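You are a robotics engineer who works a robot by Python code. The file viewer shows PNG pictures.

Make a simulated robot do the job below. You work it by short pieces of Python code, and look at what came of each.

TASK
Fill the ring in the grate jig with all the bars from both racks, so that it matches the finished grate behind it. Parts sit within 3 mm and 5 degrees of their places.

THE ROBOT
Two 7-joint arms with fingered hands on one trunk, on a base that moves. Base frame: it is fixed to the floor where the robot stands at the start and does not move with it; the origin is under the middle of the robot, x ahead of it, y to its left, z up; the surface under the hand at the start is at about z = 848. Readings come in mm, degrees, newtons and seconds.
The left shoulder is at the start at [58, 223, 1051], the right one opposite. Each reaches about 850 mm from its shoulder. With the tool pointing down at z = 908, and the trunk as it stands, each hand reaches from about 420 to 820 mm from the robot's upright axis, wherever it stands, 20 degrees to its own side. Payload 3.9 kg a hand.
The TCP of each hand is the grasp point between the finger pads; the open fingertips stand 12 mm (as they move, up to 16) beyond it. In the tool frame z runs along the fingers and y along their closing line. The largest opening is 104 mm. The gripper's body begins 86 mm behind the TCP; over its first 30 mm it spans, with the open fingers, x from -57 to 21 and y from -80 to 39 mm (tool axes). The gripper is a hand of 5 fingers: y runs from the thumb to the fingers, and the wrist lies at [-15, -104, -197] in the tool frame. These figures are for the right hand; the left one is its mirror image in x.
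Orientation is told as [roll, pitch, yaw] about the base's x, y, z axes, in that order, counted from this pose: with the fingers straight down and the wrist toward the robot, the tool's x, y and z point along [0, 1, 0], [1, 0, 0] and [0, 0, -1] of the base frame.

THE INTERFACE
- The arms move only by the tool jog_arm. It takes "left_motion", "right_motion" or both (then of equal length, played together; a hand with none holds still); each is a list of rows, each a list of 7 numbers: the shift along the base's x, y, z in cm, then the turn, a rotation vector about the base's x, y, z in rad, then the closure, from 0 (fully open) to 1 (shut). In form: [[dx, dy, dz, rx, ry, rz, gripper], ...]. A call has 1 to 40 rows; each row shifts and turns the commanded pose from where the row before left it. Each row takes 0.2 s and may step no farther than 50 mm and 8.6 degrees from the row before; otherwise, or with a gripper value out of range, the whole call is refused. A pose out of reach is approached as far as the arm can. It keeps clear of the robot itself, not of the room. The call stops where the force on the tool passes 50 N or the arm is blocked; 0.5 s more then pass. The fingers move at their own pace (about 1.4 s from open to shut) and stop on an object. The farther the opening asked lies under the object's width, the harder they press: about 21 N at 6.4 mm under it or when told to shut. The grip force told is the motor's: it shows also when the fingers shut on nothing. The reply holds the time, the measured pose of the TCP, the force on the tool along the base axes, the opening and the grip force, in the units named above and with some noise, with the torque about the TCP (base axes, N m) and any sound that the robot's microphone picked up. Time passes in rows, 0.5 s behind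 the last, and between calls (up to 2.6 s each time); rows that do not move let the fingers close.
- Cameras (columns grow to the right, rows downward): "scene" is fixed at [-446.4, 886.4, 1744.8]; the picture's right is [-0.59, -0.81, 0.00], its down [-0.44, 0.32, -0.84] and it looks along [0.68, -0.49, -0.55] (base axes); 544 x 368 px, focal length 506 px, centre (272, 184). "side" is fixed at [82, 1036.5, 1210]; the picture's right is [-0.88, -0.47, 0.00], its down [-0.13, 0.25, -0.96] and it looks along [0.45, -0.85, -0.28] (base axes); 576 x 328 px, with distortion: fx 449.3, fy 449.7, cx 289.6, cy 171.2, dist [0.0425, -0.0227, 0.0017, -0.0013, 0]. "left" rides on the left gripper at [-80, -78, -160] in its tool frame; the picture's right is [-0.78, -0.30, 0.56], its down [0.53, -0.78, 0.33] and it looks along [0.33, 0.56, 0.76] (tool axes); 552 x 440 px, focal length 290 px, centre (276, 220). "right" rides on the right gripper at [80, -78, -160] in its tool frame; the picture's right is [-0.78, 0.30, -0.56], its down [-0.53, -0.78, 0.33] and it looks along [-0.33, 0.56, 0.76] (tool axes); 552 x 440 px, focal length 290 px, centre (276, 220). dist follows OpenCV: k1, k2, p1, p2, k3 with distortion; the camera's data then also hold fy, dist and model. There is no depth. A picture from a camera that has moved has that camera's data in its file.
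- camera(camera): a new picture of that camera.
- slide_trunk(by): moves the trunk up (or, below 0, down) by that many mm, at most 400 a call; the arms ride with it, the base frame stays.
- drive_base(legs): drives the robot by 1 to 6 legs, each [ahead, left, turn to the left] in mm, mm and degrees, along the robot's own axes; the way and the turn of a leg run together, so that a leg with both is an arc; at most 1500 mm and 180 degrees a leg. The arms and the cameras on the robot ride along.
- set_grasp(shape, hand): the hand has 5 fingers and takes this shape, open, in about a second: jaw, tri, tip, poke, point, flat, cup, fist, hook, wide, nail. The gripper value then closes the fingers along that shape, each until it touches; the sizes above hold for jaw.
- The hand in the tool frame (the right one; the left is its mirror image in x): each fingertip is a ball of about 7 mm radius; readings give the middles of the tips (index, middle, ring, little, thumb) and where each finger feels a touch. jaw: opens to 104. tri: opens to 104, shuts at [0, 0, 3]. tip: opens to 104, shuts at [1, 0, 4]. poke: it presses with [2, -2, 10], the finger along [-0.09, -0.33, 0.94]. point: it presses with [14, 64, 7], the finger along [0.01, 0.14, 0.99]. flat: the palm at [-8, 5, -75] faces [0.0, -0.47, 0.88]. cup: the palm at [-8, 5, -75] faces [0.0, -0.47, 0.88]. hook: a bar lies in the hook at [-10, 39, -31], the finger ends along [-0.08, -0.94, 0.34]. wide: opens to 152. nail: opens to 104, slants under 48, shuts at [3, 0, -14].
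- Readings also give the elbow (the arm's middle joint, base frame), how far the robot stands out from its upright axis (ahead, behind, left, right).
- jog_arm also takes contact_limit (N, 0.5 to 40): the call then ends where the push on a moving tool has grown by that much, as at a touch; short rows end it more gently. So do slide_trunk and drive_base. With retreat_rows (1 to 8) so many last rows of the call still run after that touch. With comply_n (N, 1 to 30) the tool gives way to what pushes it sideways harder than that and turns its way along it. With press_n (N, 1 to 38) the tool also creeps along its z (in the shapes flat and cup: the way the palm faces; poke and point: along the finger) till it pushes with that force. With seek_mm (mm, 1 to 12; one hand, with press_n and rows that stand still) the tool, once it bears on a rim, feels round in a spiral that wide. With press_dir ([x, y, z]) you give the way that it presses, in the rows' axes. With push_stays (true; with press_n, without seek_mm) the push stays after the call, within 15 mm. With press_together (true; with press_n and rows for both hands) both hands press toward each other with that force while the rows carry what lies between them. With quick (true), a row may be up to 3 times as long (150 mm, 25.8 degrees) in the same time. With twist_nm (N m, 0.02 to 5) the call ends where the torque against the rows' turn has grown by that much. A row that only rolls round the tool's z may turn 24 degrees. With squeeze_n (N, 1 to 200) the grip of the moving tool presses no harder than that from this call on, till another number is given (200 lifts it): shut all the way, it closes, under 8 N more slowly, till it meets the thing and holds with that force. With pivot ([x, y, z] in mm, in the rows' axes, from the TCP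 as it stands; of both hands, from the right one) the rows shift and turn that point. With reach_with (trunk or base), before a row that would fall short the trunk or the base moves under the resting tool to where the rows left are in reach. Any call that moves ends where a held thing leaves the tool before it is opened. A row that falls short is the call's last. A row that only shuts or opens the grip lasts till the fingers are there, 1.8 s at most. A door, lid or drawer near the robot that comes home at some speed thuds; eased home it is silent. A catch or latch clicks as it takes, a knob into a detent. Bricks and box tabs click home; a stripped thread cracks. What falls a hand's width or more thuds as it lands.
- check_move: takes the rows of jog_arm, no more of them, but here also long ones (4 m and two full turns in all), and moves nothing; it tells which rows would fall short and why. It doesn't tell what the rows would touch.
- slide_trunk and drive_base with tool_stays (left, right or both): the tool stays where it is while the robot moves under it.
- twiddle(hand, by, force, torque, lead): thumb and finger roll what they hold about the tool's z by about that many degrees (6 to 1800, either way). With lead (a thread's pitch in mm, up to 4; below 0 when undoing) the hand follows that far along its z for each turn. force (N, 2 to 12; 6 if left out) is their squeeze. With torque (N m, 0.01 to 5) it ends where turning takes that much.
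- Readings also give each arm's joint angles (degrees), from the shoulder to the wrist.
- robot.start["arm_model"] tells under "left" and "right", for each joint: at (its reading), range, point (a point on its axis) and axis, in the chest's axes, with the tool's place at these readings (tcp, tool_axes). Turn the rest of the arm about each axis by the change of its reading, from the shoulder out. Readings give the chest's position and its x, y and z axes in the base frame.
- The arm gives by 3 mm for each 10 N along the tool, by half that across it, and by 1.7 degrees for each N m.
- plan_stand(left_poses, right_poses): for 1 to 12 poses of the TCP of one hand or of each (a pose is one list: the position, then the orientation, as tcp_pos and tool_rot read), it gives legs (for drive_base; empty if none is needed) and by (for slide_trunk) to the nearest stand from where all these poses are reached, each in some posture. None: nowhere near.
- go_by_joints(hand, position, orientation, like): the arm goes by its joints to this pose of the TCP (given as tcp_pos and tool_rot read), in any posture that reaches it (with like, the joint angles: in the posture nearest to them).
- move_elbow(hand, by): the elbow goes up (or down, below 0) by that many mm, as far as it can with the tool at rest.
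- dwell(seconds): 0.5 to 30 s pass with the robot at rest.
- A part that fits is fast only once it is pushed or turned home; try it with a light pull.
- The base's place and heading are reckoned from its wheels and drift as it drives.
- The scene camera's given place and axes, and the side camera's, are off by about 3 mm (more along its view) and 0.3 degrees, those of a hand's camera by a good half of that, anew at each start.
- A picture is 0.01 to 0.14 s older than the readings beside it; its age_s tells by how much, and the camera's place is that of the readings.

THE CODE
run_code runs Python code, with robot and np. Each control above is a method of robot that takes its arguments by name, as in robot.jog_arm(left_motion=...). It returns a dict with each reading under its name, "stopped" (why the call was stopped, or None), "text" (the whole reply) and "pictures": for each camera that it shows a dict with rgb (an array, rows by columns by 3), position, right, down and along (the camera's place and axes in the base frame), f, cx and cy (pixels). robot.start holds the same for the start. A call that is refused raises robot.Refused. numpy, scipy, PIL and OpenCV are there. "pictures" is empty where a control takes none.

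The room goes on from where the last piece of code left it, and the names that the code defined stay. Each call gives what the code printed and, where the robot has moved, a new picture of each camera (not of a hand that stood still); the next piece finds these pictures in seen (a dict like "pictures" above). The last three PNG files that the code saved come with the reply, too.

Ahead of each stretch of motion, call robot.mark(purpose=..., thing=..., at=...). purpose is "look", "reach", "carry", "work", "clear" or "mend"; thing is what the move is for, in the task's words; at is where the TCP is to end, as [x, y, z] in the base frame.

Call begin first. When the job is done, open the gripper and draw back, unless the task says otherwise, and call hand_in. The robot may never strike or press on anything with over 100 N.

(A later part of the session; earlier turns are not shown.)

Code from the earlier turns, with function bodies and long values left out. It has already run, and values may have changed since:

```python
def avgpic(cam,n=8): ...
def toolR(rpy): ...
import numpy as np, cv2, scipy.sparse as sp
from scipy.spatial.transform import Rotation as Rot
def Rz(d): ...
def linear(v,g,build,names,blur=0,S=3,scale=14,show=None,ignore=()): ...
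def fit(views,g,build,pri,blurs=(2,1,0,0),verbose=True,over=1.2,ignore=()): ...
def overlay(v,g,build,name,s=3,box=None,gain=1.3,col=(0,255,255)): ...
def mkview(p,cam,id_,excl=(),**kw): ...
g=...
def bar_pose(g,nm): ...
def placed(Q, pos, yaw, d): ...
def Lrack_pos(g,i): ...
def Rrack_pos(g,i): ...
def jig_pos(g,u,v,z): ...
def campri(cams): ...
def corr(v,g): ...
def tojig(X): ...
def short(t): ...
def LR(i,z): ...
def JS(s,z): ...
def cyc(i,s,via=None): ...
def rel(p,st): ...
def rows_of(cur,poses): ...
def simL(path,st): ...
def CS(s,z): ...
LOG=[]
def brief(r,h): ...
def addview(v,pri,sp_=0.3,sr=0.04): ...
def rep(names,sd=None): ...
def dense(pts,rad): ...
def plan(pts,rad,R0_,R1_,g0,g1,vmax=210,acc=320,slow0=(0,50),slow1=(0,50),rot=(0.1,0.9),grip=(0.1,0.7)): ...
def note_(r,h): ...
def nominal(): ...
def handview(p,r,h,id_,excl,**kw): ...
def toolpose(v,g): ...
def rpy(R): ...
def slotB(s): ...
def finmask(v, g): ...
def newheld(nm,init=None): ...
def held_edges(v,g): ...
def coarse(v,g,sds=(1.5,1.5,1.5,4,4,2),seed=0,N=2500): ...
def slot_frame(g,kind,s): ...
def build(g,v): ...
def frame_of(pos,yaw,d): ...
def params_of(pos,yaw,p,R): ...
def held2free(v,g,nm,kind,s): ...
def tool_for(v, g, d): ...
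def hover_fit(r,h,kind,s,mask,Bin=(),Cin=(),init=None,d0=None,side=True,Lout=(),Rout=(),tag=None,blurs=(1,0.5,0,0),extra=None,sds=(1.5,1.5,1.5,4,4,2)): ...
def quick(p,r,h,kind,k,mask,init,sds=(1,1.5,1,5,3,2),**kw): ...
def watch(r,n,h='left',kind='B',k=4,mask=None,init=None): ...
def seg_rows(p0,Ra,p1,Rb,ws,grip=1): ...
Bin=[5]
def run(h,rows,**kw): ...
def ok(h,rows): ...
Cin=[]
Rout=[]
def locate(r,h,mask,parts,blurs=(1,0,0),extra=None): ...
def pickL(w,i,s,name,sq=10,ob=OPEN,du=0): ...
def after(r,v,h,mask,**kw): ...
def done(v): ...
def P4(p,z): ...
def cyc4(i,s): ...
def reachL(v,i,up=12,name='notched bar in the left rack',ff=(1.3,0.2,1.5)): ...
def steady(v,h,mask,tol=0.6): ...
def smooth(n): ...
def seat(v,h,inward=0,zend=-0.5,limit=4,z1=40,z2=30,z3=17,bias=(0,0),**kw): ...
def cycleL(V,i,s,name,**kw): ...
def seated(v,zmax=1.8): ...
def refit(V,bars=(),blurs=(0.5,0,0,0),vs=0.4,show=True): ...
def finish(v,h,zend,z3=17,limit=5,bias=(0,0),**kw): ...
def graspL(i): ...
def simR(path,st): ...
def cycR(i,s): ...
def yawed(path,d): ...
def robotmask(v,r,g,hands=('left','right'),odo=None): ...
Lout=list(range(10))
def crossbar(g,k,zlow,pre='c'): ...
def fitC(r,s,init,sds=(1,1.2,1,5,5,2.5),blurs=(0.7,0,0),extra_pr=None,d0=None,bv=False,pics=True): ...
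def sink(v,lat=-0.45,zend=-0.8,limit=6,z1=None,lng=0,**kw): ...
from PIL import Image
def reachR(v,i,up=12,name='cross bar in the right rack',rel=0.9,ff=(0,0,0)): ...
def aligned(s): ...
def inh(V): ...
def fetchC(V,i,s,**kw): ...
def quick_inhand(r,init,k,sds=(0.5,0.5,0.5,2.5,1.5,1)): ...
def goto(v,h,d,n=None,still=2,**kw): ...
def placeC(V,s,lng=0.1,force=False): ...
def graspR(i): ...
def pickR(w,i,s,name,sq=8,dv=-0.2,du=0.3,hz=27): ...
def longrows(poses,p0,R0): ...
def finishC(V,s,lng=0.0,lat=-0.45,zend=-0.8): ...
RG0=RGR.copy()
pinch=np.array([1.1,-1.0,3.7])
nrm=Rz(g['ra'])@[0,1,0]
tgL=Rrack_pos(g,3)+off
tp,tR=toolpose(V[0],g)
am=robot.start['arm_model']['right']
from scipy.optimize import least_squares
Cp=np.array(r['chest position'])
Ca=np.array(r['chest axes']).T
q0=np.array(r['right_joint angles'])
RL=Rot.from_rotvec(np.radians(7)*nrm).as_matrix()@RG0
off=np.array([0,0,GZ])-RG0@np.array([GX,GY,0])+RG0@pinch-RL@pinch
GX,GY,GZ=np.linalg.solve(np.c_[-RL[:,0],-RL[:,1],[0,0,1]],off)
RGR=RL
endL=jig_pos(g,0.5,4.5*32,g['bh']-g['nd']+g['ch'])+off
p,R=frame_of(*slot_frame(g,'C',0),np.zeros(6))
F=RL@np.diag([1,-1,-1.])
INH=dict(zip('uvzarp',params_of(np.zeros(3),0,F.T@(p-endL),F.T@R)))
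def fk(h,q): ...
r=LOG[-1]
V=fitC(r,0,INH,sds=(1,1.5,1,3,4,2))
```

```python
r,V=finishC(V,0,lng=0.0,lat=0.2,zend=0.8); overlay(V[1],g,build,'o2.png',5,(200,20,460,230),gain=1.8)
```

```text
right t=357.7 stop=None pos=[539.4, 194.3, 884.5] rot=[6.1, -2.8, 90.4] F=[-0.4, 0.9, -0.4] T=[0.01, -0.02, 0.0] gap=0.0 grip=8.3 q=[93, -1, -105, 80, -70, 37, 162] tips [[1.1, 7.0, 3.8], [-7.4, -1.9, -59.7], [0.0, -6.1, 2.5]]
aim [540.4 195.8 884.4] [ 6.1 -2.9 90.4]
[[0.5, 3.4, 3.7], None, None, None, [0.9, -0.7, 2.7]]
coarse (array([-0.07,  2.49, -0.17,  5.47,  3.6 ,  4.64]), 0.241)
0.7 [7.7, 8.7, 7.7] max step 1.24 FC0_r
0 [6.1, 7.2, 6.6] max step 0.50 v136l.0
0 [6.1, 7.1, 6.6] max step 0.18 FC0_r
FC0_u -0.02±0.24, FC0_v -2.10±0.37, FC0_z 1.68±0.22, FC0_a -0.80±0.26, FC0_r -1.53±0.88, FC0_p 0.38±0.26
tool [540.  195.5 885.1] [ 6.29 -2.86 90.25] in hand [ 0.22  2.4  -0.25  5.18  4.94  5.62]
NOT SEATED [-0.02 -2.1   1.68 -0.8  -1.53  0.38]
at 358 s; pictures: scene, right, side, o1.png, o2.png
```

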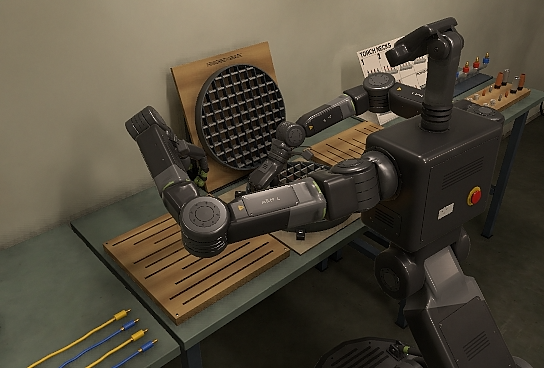

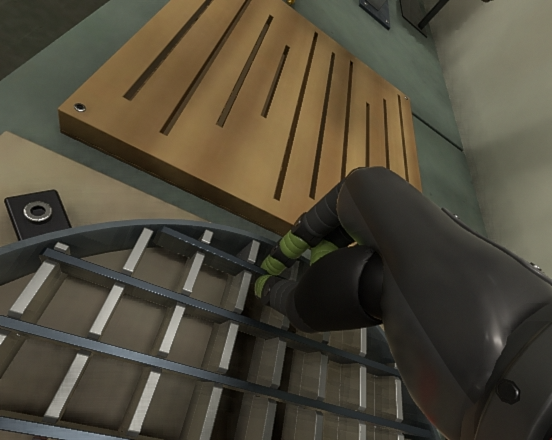

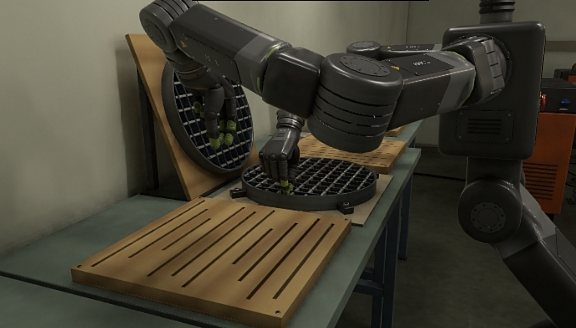

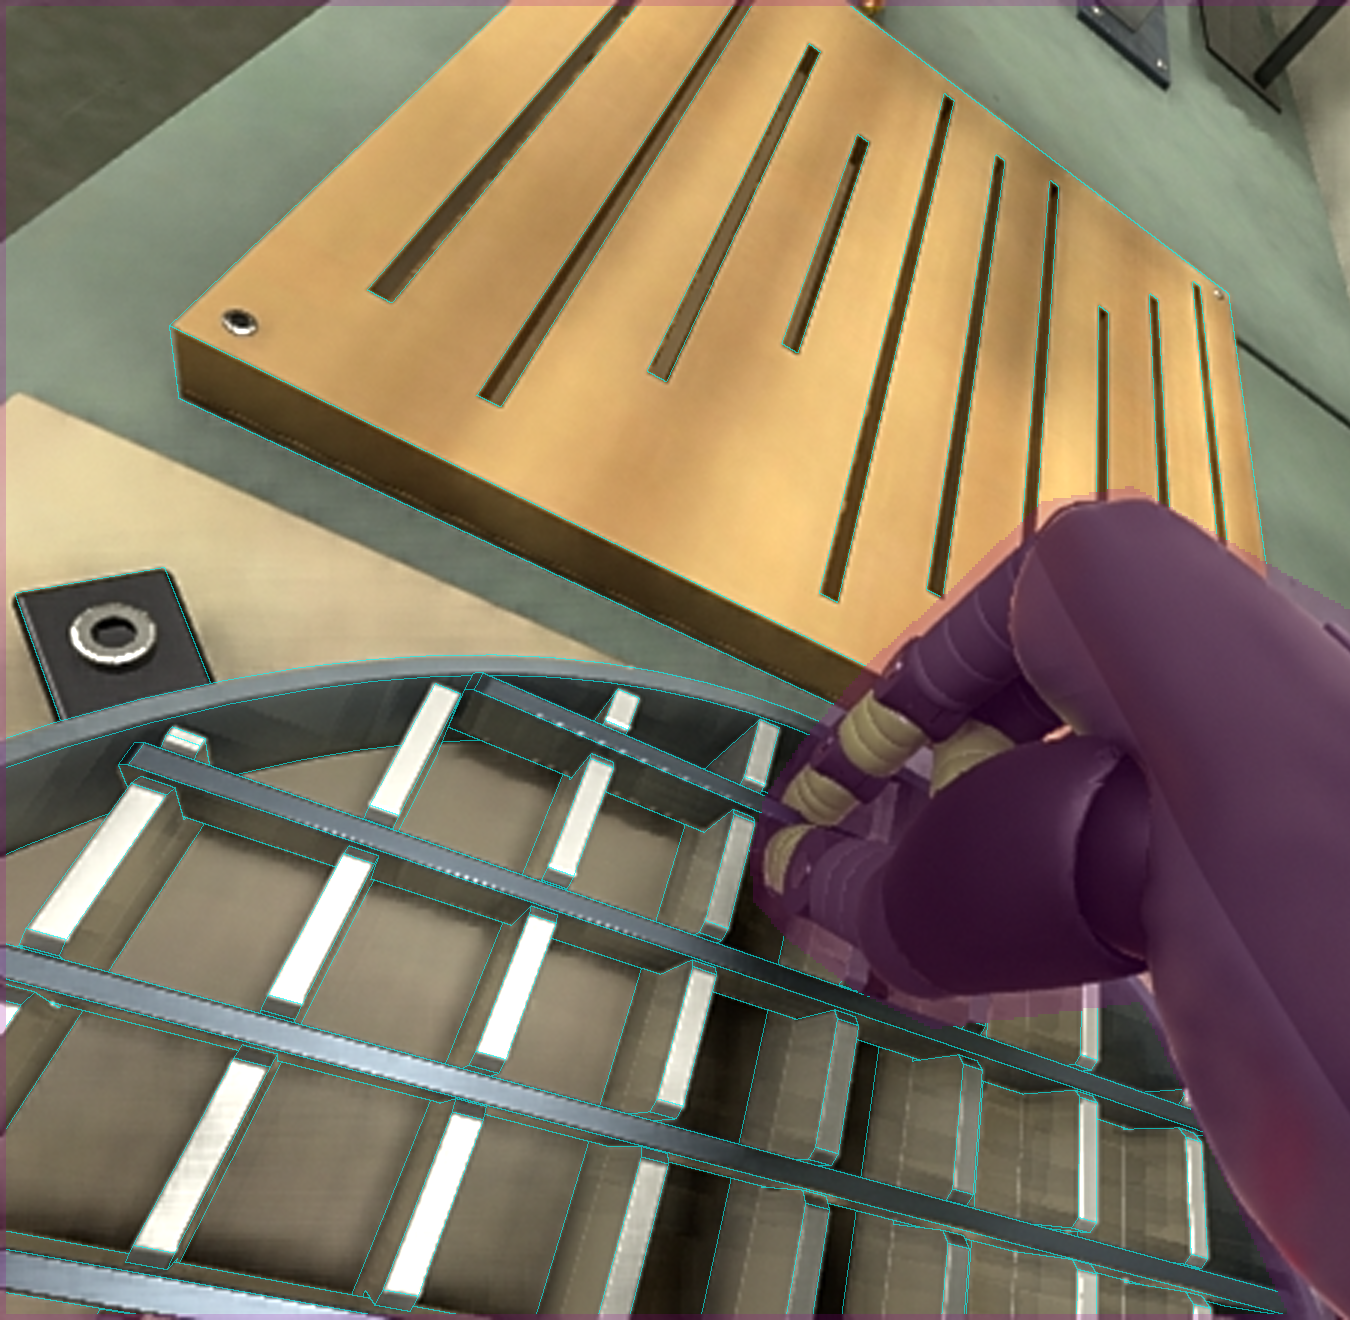

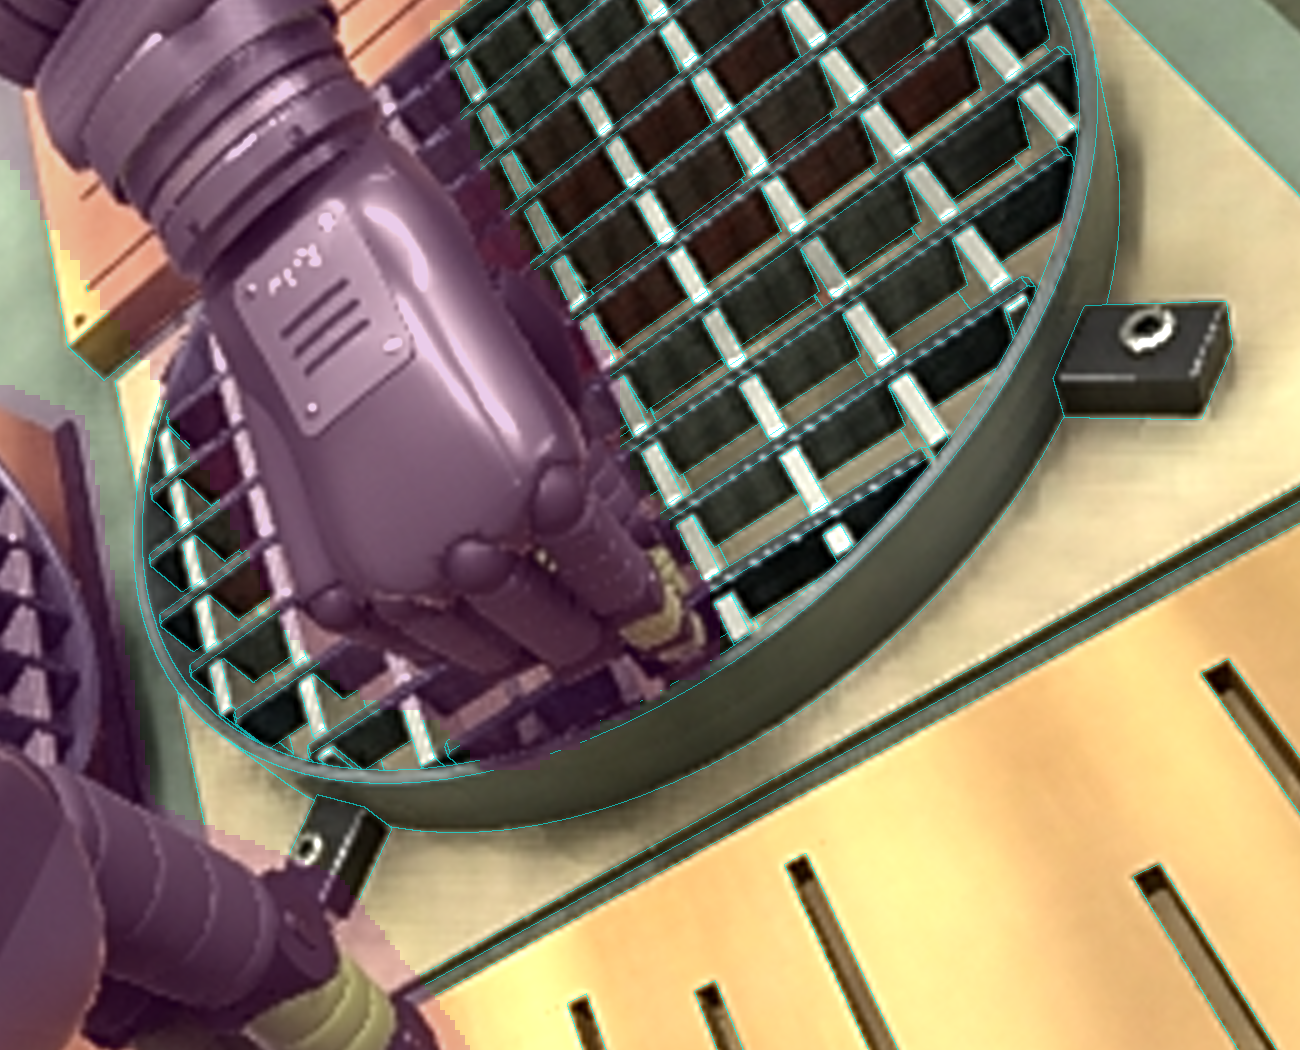

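```python
V=fitC(r,0,None,d0=[-0.2,-0.4,1.4,-0.2,0,0.2],pics=False)
overlay(V[0],g,build,'o1.png',10,(125,205,245,295),gain=2.6)
I=avgpic('right',6); I=I['rgb'] if isinstance(I,dict) else I
c=np.clip(np.asarray(I,float)[205:295,125:245]*2.8,0,255).astype(np.uint8); Image.fromarray(c).resize((1200,900),Image.BICUBIC).save('o2.png')
```

```text
0.7 [7.6, 8.5, 7.7] max step 2.88 FC0_r
0 [6.0, 7.1, 6.6] max step 0.52 FC0_r
0 [6.0, 7.0, 6.6] max step 0.28 FC0_r
FC0_u -0.14±0.24, FC0_v -0.22±0.33, FC0_z 1.68±0.22, FC0_a -0.69±0.26, FC0_r -2.08±0.88, FC0_p 0.36±0.26
tool [540.  195.5 885.1] [ 6.27 -2.86 90.25] in hand [ 0.48  0.55 -0.05  5.29  5.5   5.62]
at 358 s; pictures: o1.png, o2.png
```

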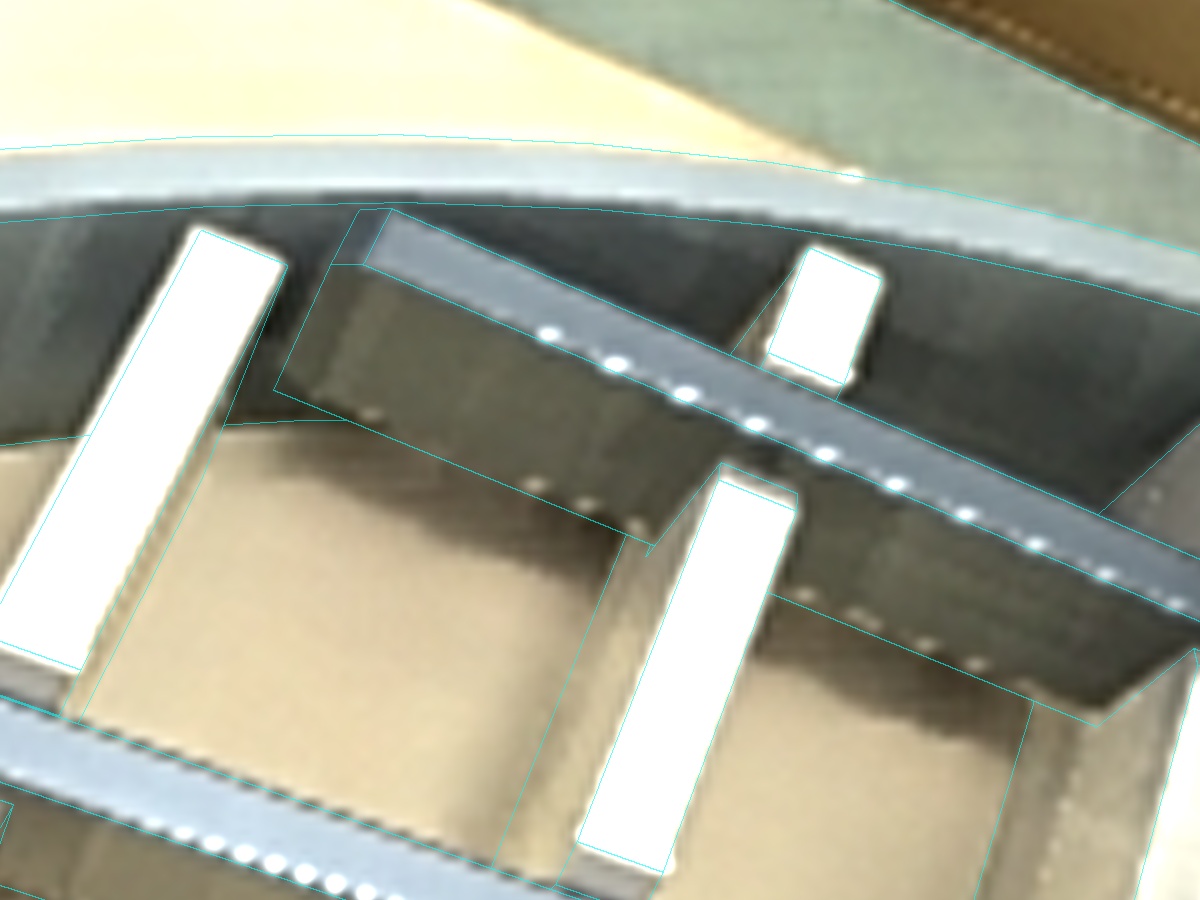

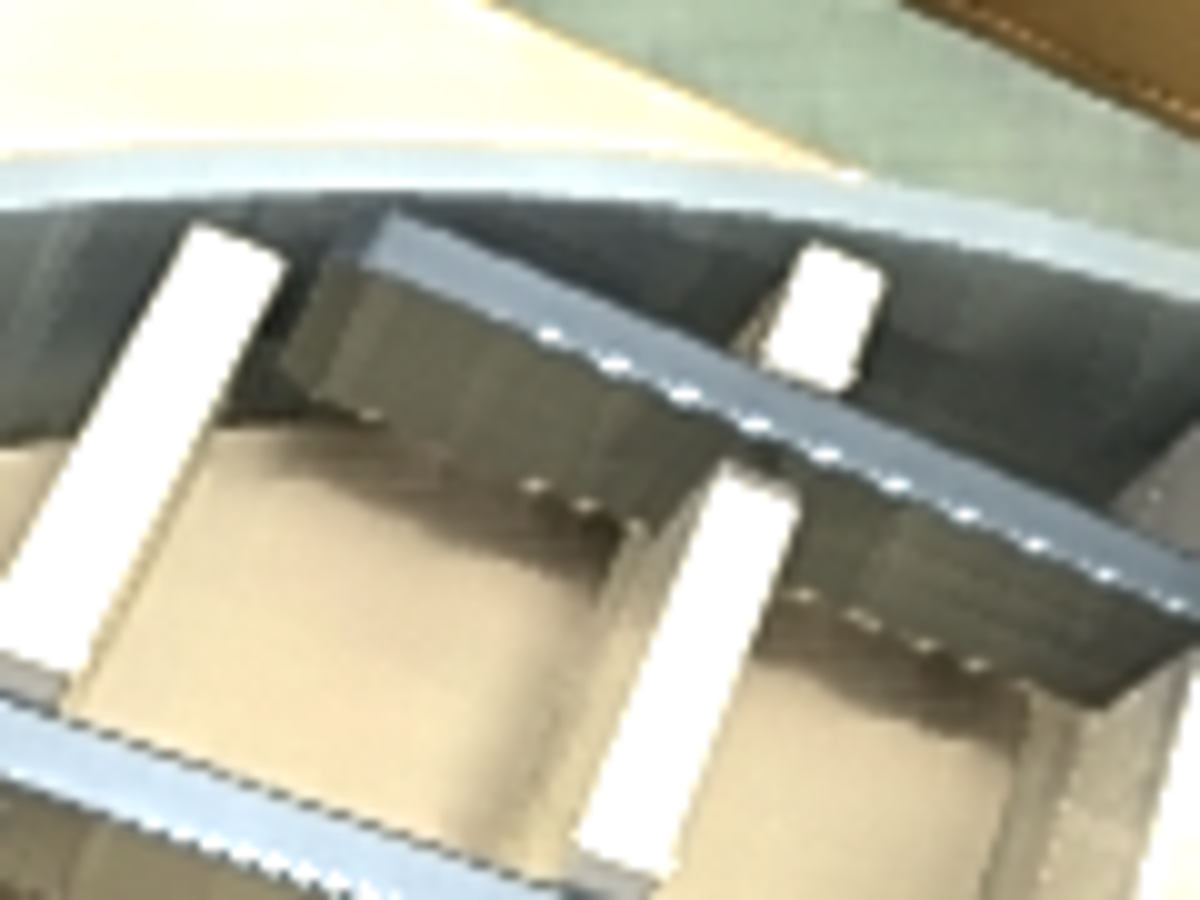

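```python
tp,tR=toolpose(V[0],g); sh=Rz(g['ja'])@[0,-2.0,0]; t0=tp+sh; park=np.array([590,-175,990.])
Rp=toolR([0,-2,92])
rows=plan([t0,np.r_[t0[:2],965],park],[(50,110)],tR,Rp,0.9,0.0,vmax=200,slow0=(12,60),rot=(0.15,0.85),grip=(0.12,0.8))
n=len(rows); cl=0.83*(1-np.clip(np.linspace(-0.2,1.25,n),0,1)); lrows=[[0,0,0,0,0,0,float(c)] for c in cl]
print(n,np.round([x[6] for x in rows],2),np.round(cl,2))
if ok('right',rows):
    robot.mark(purpose='clear',thing='cross bar in the ring',at=park.tolist())
    r=run('right',[[float(sh[0]/20),float(sh[1]/20),0,0,0,0,0.9]]*2); print(r.get('right_touch'))
    if not r['stopped'] and r['right_finger_gap']>6.5:
        r=run('right',rows,left_motion=lrows); print(r['left_finger_gap'],r['left_tcp_pos'])
        g['FC0_v']=-0.2; done(V[0])
```

```text
19 [0.9  0.9  0.9  0.9  0.9  0.88 0.84 0.78 0.69 0.56 0.39 0.22 0.09 0.01
 0.   0.   0.   0.   0.  ] [0.83 0.83 0.83 0.8  0.73 0.66 0.59 0.53 0.46 0.39 0.33 0.26 0.19 0.13
 0.06 0.   0.   0.   0.  ]
right t=358.6 stop=None pos=[541.8, 194.3, 885.1] rot=[6.1, -2.7, 90.4] F=[0.0, -0.1, -0.1] T=[0.02, -0.02, -0.02] gap=4.9 grip=0.1 q=[93, -1, -105, 81, -70, 37, 162] tips [[0.8, 10.1, 4.2], [-7.4, -1.9, -59.7], [1.0, -10.2, 2.5]]
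None
at 359 s; pictures: scene, right, side
```

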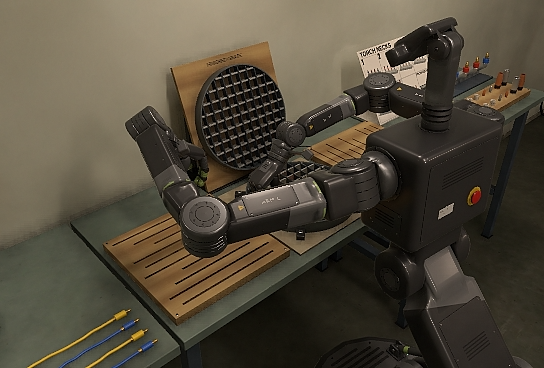

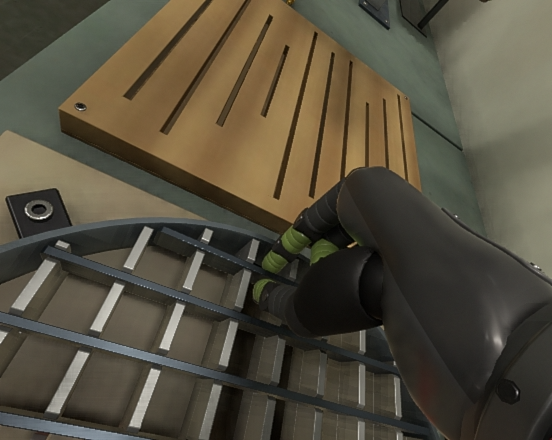

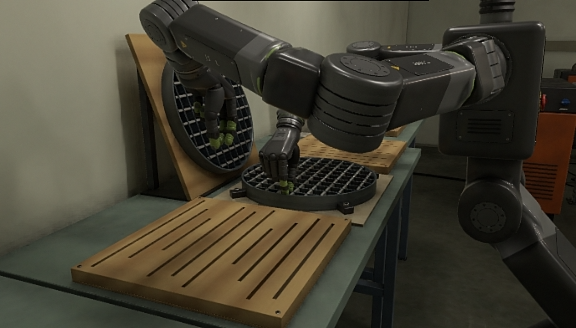

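```python
r=run('right',rows,left_motion=lrows); print(r['left_finger_gap'],r['left_tcp_pos'],r['right_finger_gap'])
g['FC0_v']=-0.2; done(V[0])
for c in ['right','left']:
    I=avgpic(c,4); I=I['rgb'] if isinstance(I,dict) else I
    Image.fromarray(np.clip(np.asarray(I,float)*1.5,0,255).astype(np.uint8)).resize((1380,1100),Image.BICUBIC).save('c_%s.png'%c)
```

```text
right t=362.9 stop=None pos=[590.4, -175.6, 988.8] rot=[-0.2, -2.0, 92.2] F=[-0.3, 0.2, 0.3] T=[0.01, -0.02, -0.03] gap=89.8 grip=0.0 q=[100, 55, -95, 102, -56, 64, 127] tips [[0.0, 58.7, 1.7], [-8.7, -4.7, -46.7], [0.7, -59.4, 0.8]]
95.3 [557.8, 408.7, 1037.8] 89.8
at 364 s; pictures: scene, right, left, side, c_right.png, c_left.png
```

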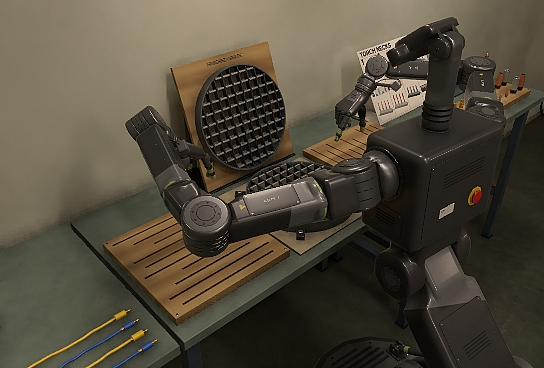

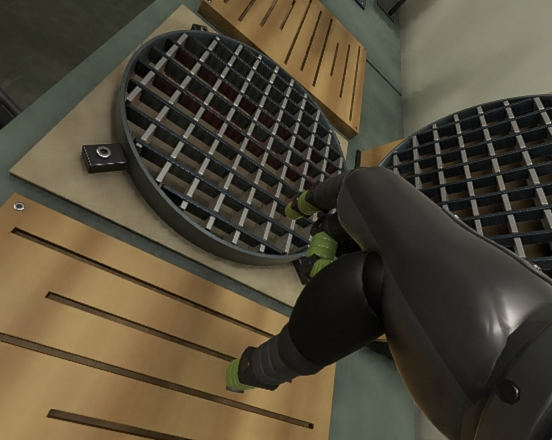

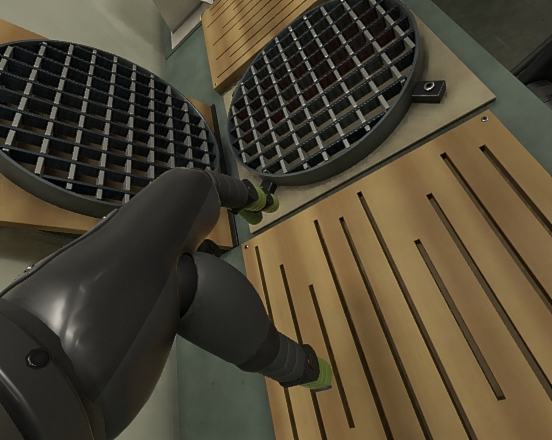

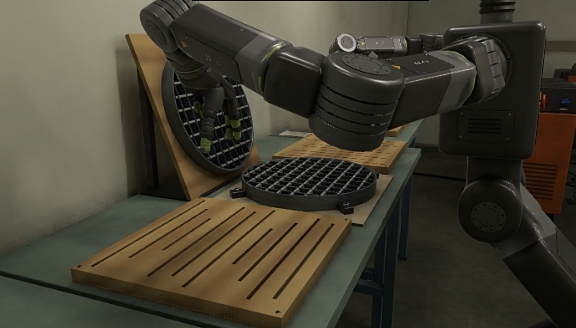

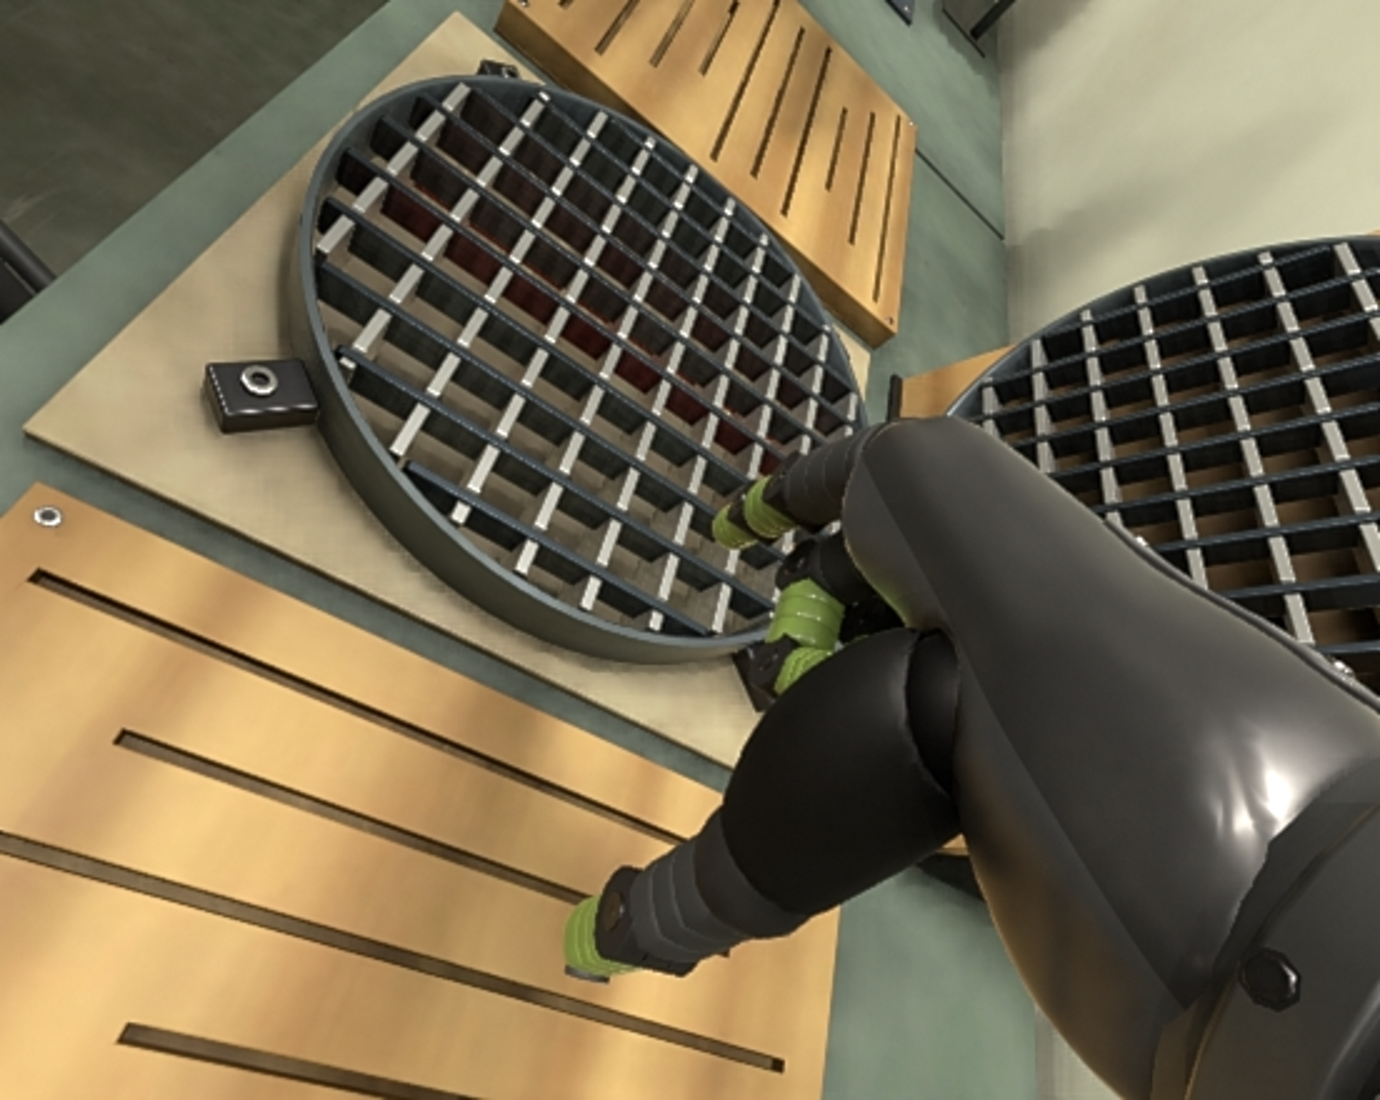

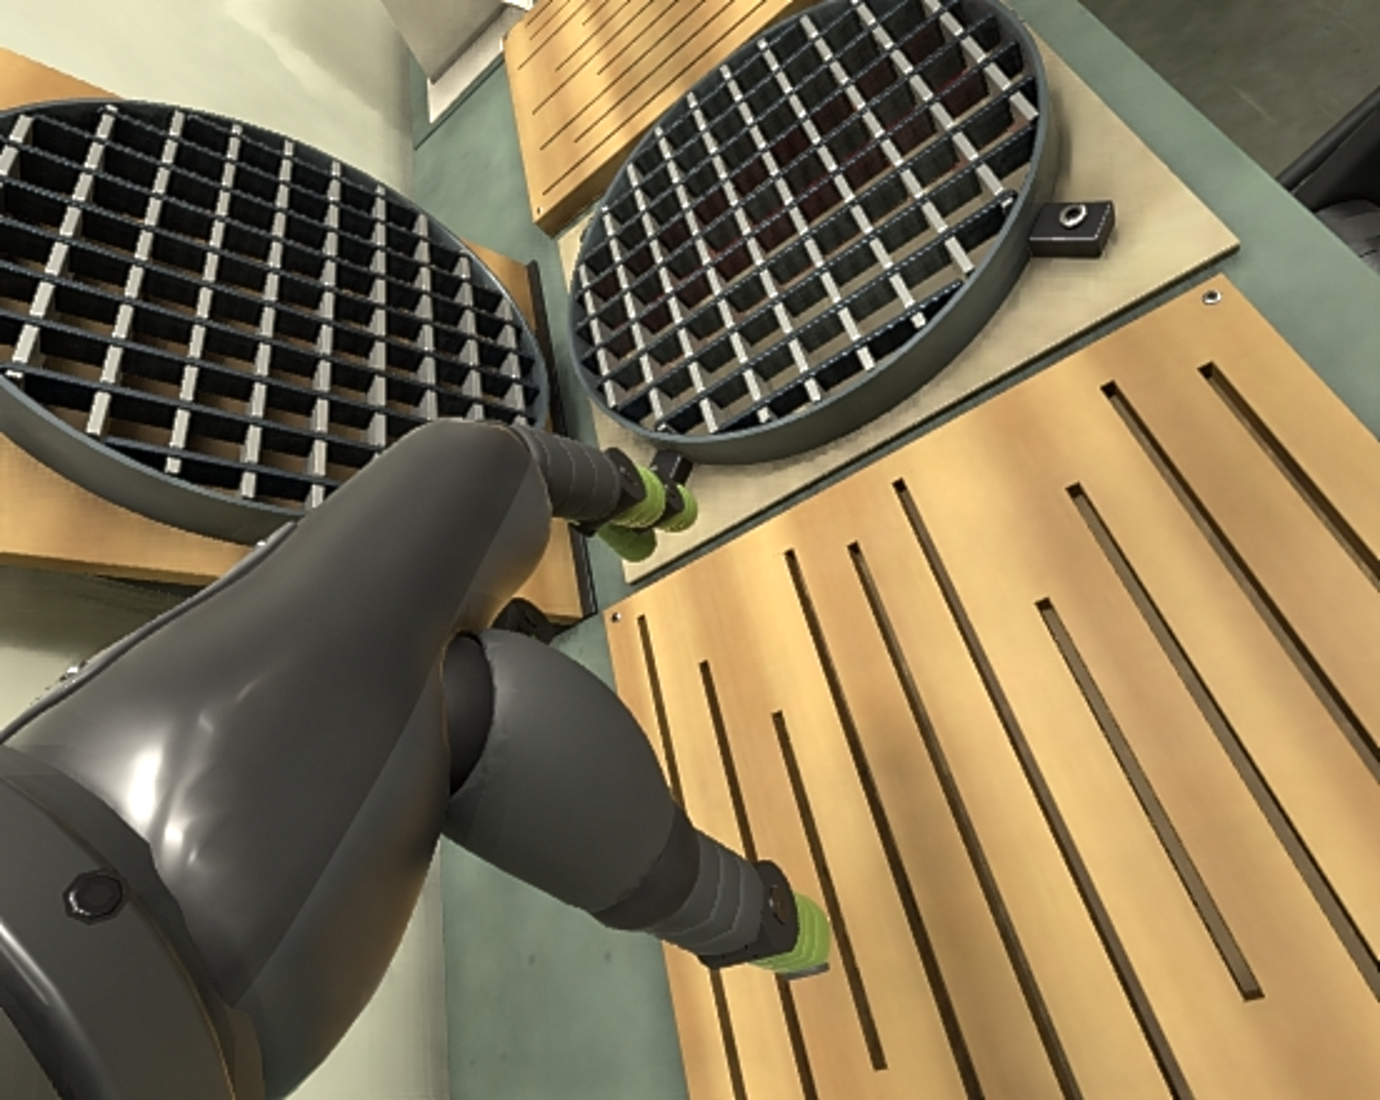

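```python
kw=dict(Bin=list(Bin),Cin=list(Cin),Lout=list(Lout),Rout=list(Rout)); print(sorted(Bin),sorted(Cin))
mR=[(278,222),(290,190),(340,160),(385,160),(552,270),(552,440),(215,440),(215,350),(290,300),(298,232)]
mL=[(0,290),(90,215),(180,160),(215,165),(275,185),(285,215),(255,232),(280,320),(340,350),(340,440),(0,440)]
v=handview(avgpic('right',6),r,'right','fin',[mR],**kw); finmask(v,g); robotmask(v,r,g,['left']); pr={}; addview(v,pr,1.2,0.25)
l=handview(avgpic('left',6),r,'left','finl',[mL],**kw); finmask(l,g); robotmask(l,r,g,['right']); addview(l,pr,1.2,0.25)
w=mkview(avgpic('side',6),'side','fins',**kw); finmask(w,g); robotmask(w,r,g)
fit([v,l],g,build,pr,(1.2,0.5,0),over=1.15,verbose=False)
for k in 'BC':
    for s in range(10):
        for a,sd_ in zip('uvzap',(2,2,3,2,2)):
            n_='%s%d_%s'%(k,s,a); g[n_]=float(g.get(n_,0)); pr[n_]=(g[n_],sd_)
sd=fit([v,l,w],g,build,pr,(0.6,0,0),over=1.1)
for k in 'BC':
    for s in range(10): print(k,s,np.round(bar_pose(g,'%s%d'%(k,s)),2))
overlay(v,g,build,'o1.png',5,(100,15,360,275),gain=1.9); overlay(l,g,build,'o2.png',6,(215,0,435,195),gain=1.9)
```

```text
[0, 1, 2, 3, 4, 5, 6, 7, 8, 9] [0, 1, 2, 3, 4, 5, 6, 7, 8, 9]
0.6 [7.9, 8.6, 7.7] max step 0.60 C8_u
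0 [6.5, 7.1, 6.7] max step 0.33 B0_z
0 [6.5, 7.1, 6.7] max step 0.14 B0_v
B 0 [-0.3   1.    0.74  0.05  0.   -0.06]
B 1 [-0.3   0.42  0.61 -0.01  0.   -0.09]
B 2 [-0.07  1.05  0.58  0.23  0.   -0.13]
B 3 [-0.19  0.18  0.47  0.28  0.   -0.15]
B 4 [-0.47  0.1   0.47 -0.16  0.   -0.15]
B 5 [-0.43  0.79  0.44 -0.01  0.   -0.1 ]
B 6 [-0.17  0.5   0.48  0.11  0.   -0.11]
B 7 [-0.27  0.22  0.44  0.17  0.   -0.15]
B 8 [ 0.02  0.03  0.47  0.05  0.   -0.15]
B 9 [-0.37  0.89  0.51  0.16  0.   -0.14]
C 0 [ 0.04 -0.03  0.15 -0.49  0.   -0.17]
C 1 [-0.14 -0.4   0.18  0.22  0.   -0.07]
C 2 [-0.28 -0.09  0.24  0.17  0.   -0.03]
C 3 [-0.55 -1.3   0.15  0.05  0.   -0.01]
C 4 [-0.47  0.3  -0.01 -0.02  0.   -0.  ]
C 5 [-0.7  -0.46  0.01 -0.01  0.   -0.07]
C 6 [-0.74  0.27 -0.09 -0.05  0.   -0.11]
C 7 [-0.75 -0.33 -0.12  0.06  0.   -0.16]
C 8 [-0.67 -0.56 -0.29  0.1   0.   -0.16]
C 9 [-0.33  0.39 -0.46 -0.36  0.   -0.42]
at 366 s; pictures: o1.png, o2.png
```

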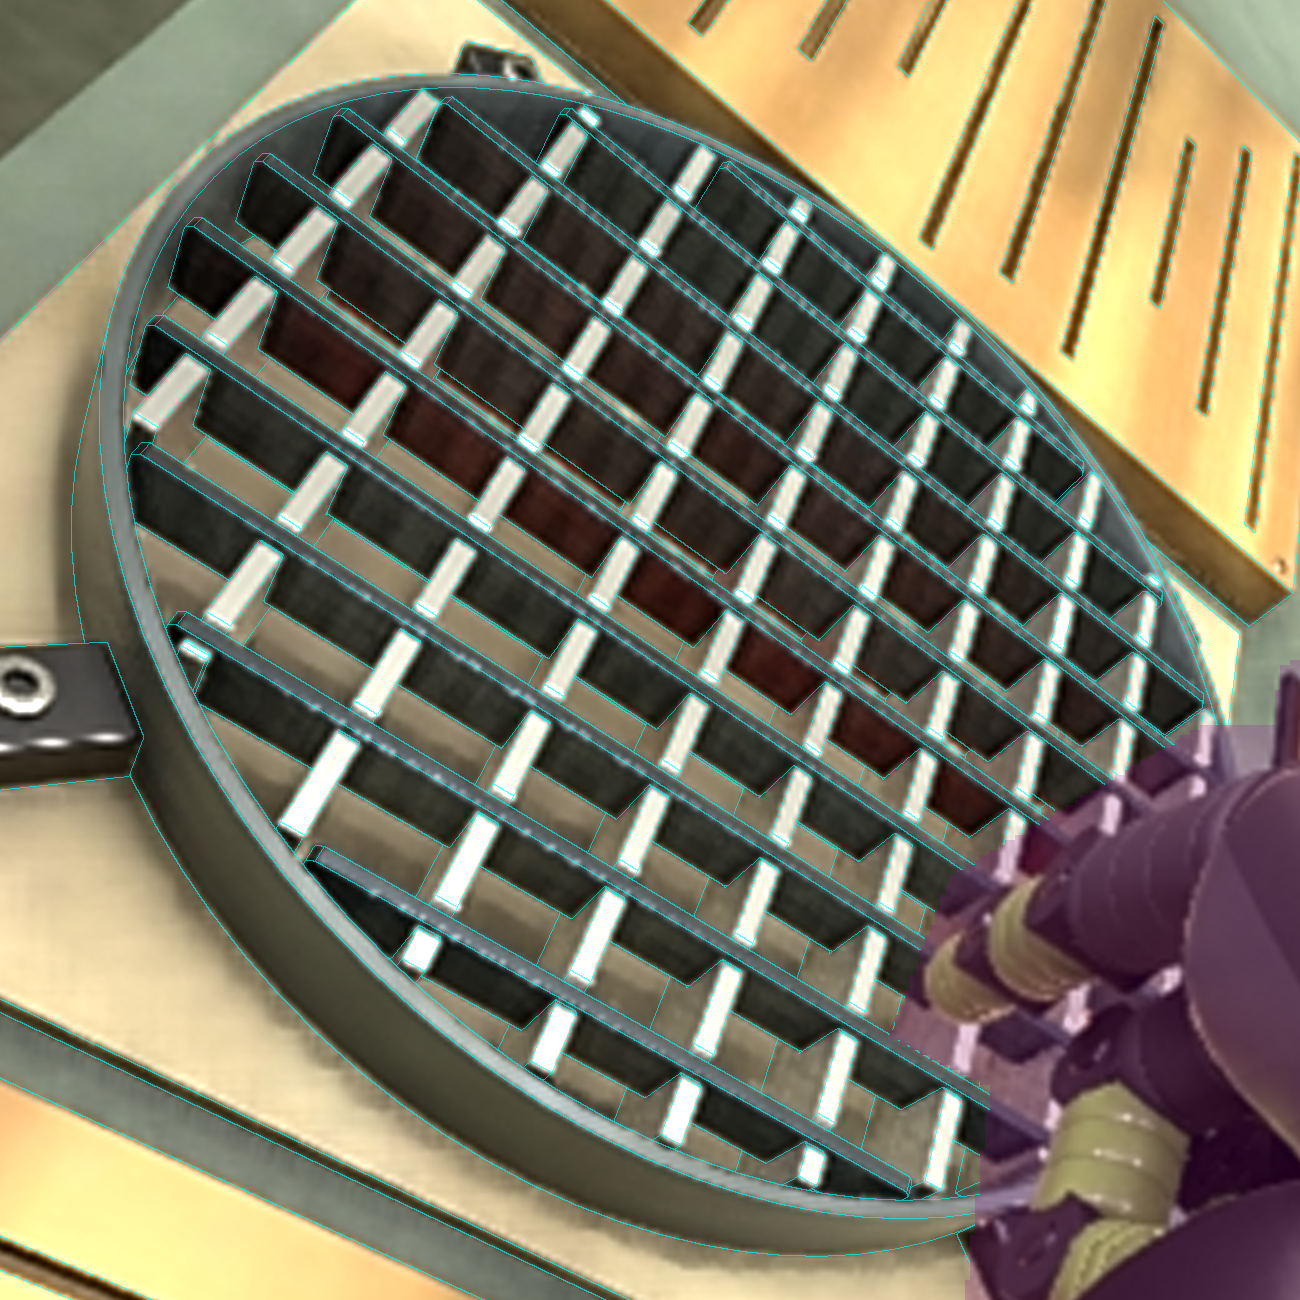

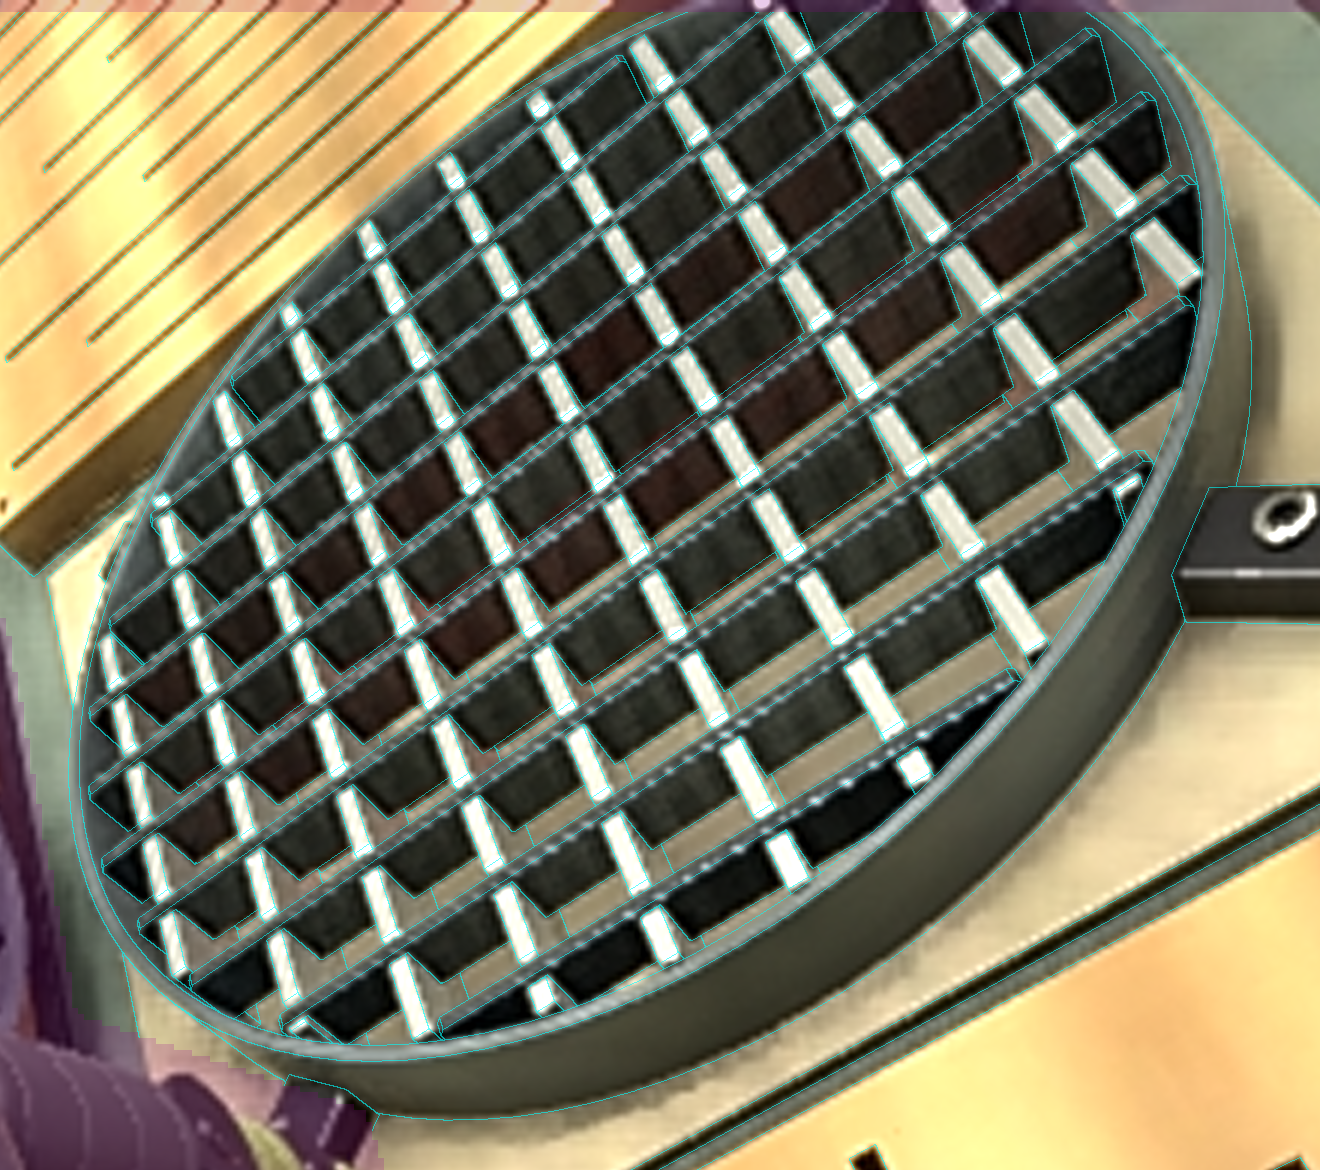

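Request:
hand_in()

```text
Handed in.
```

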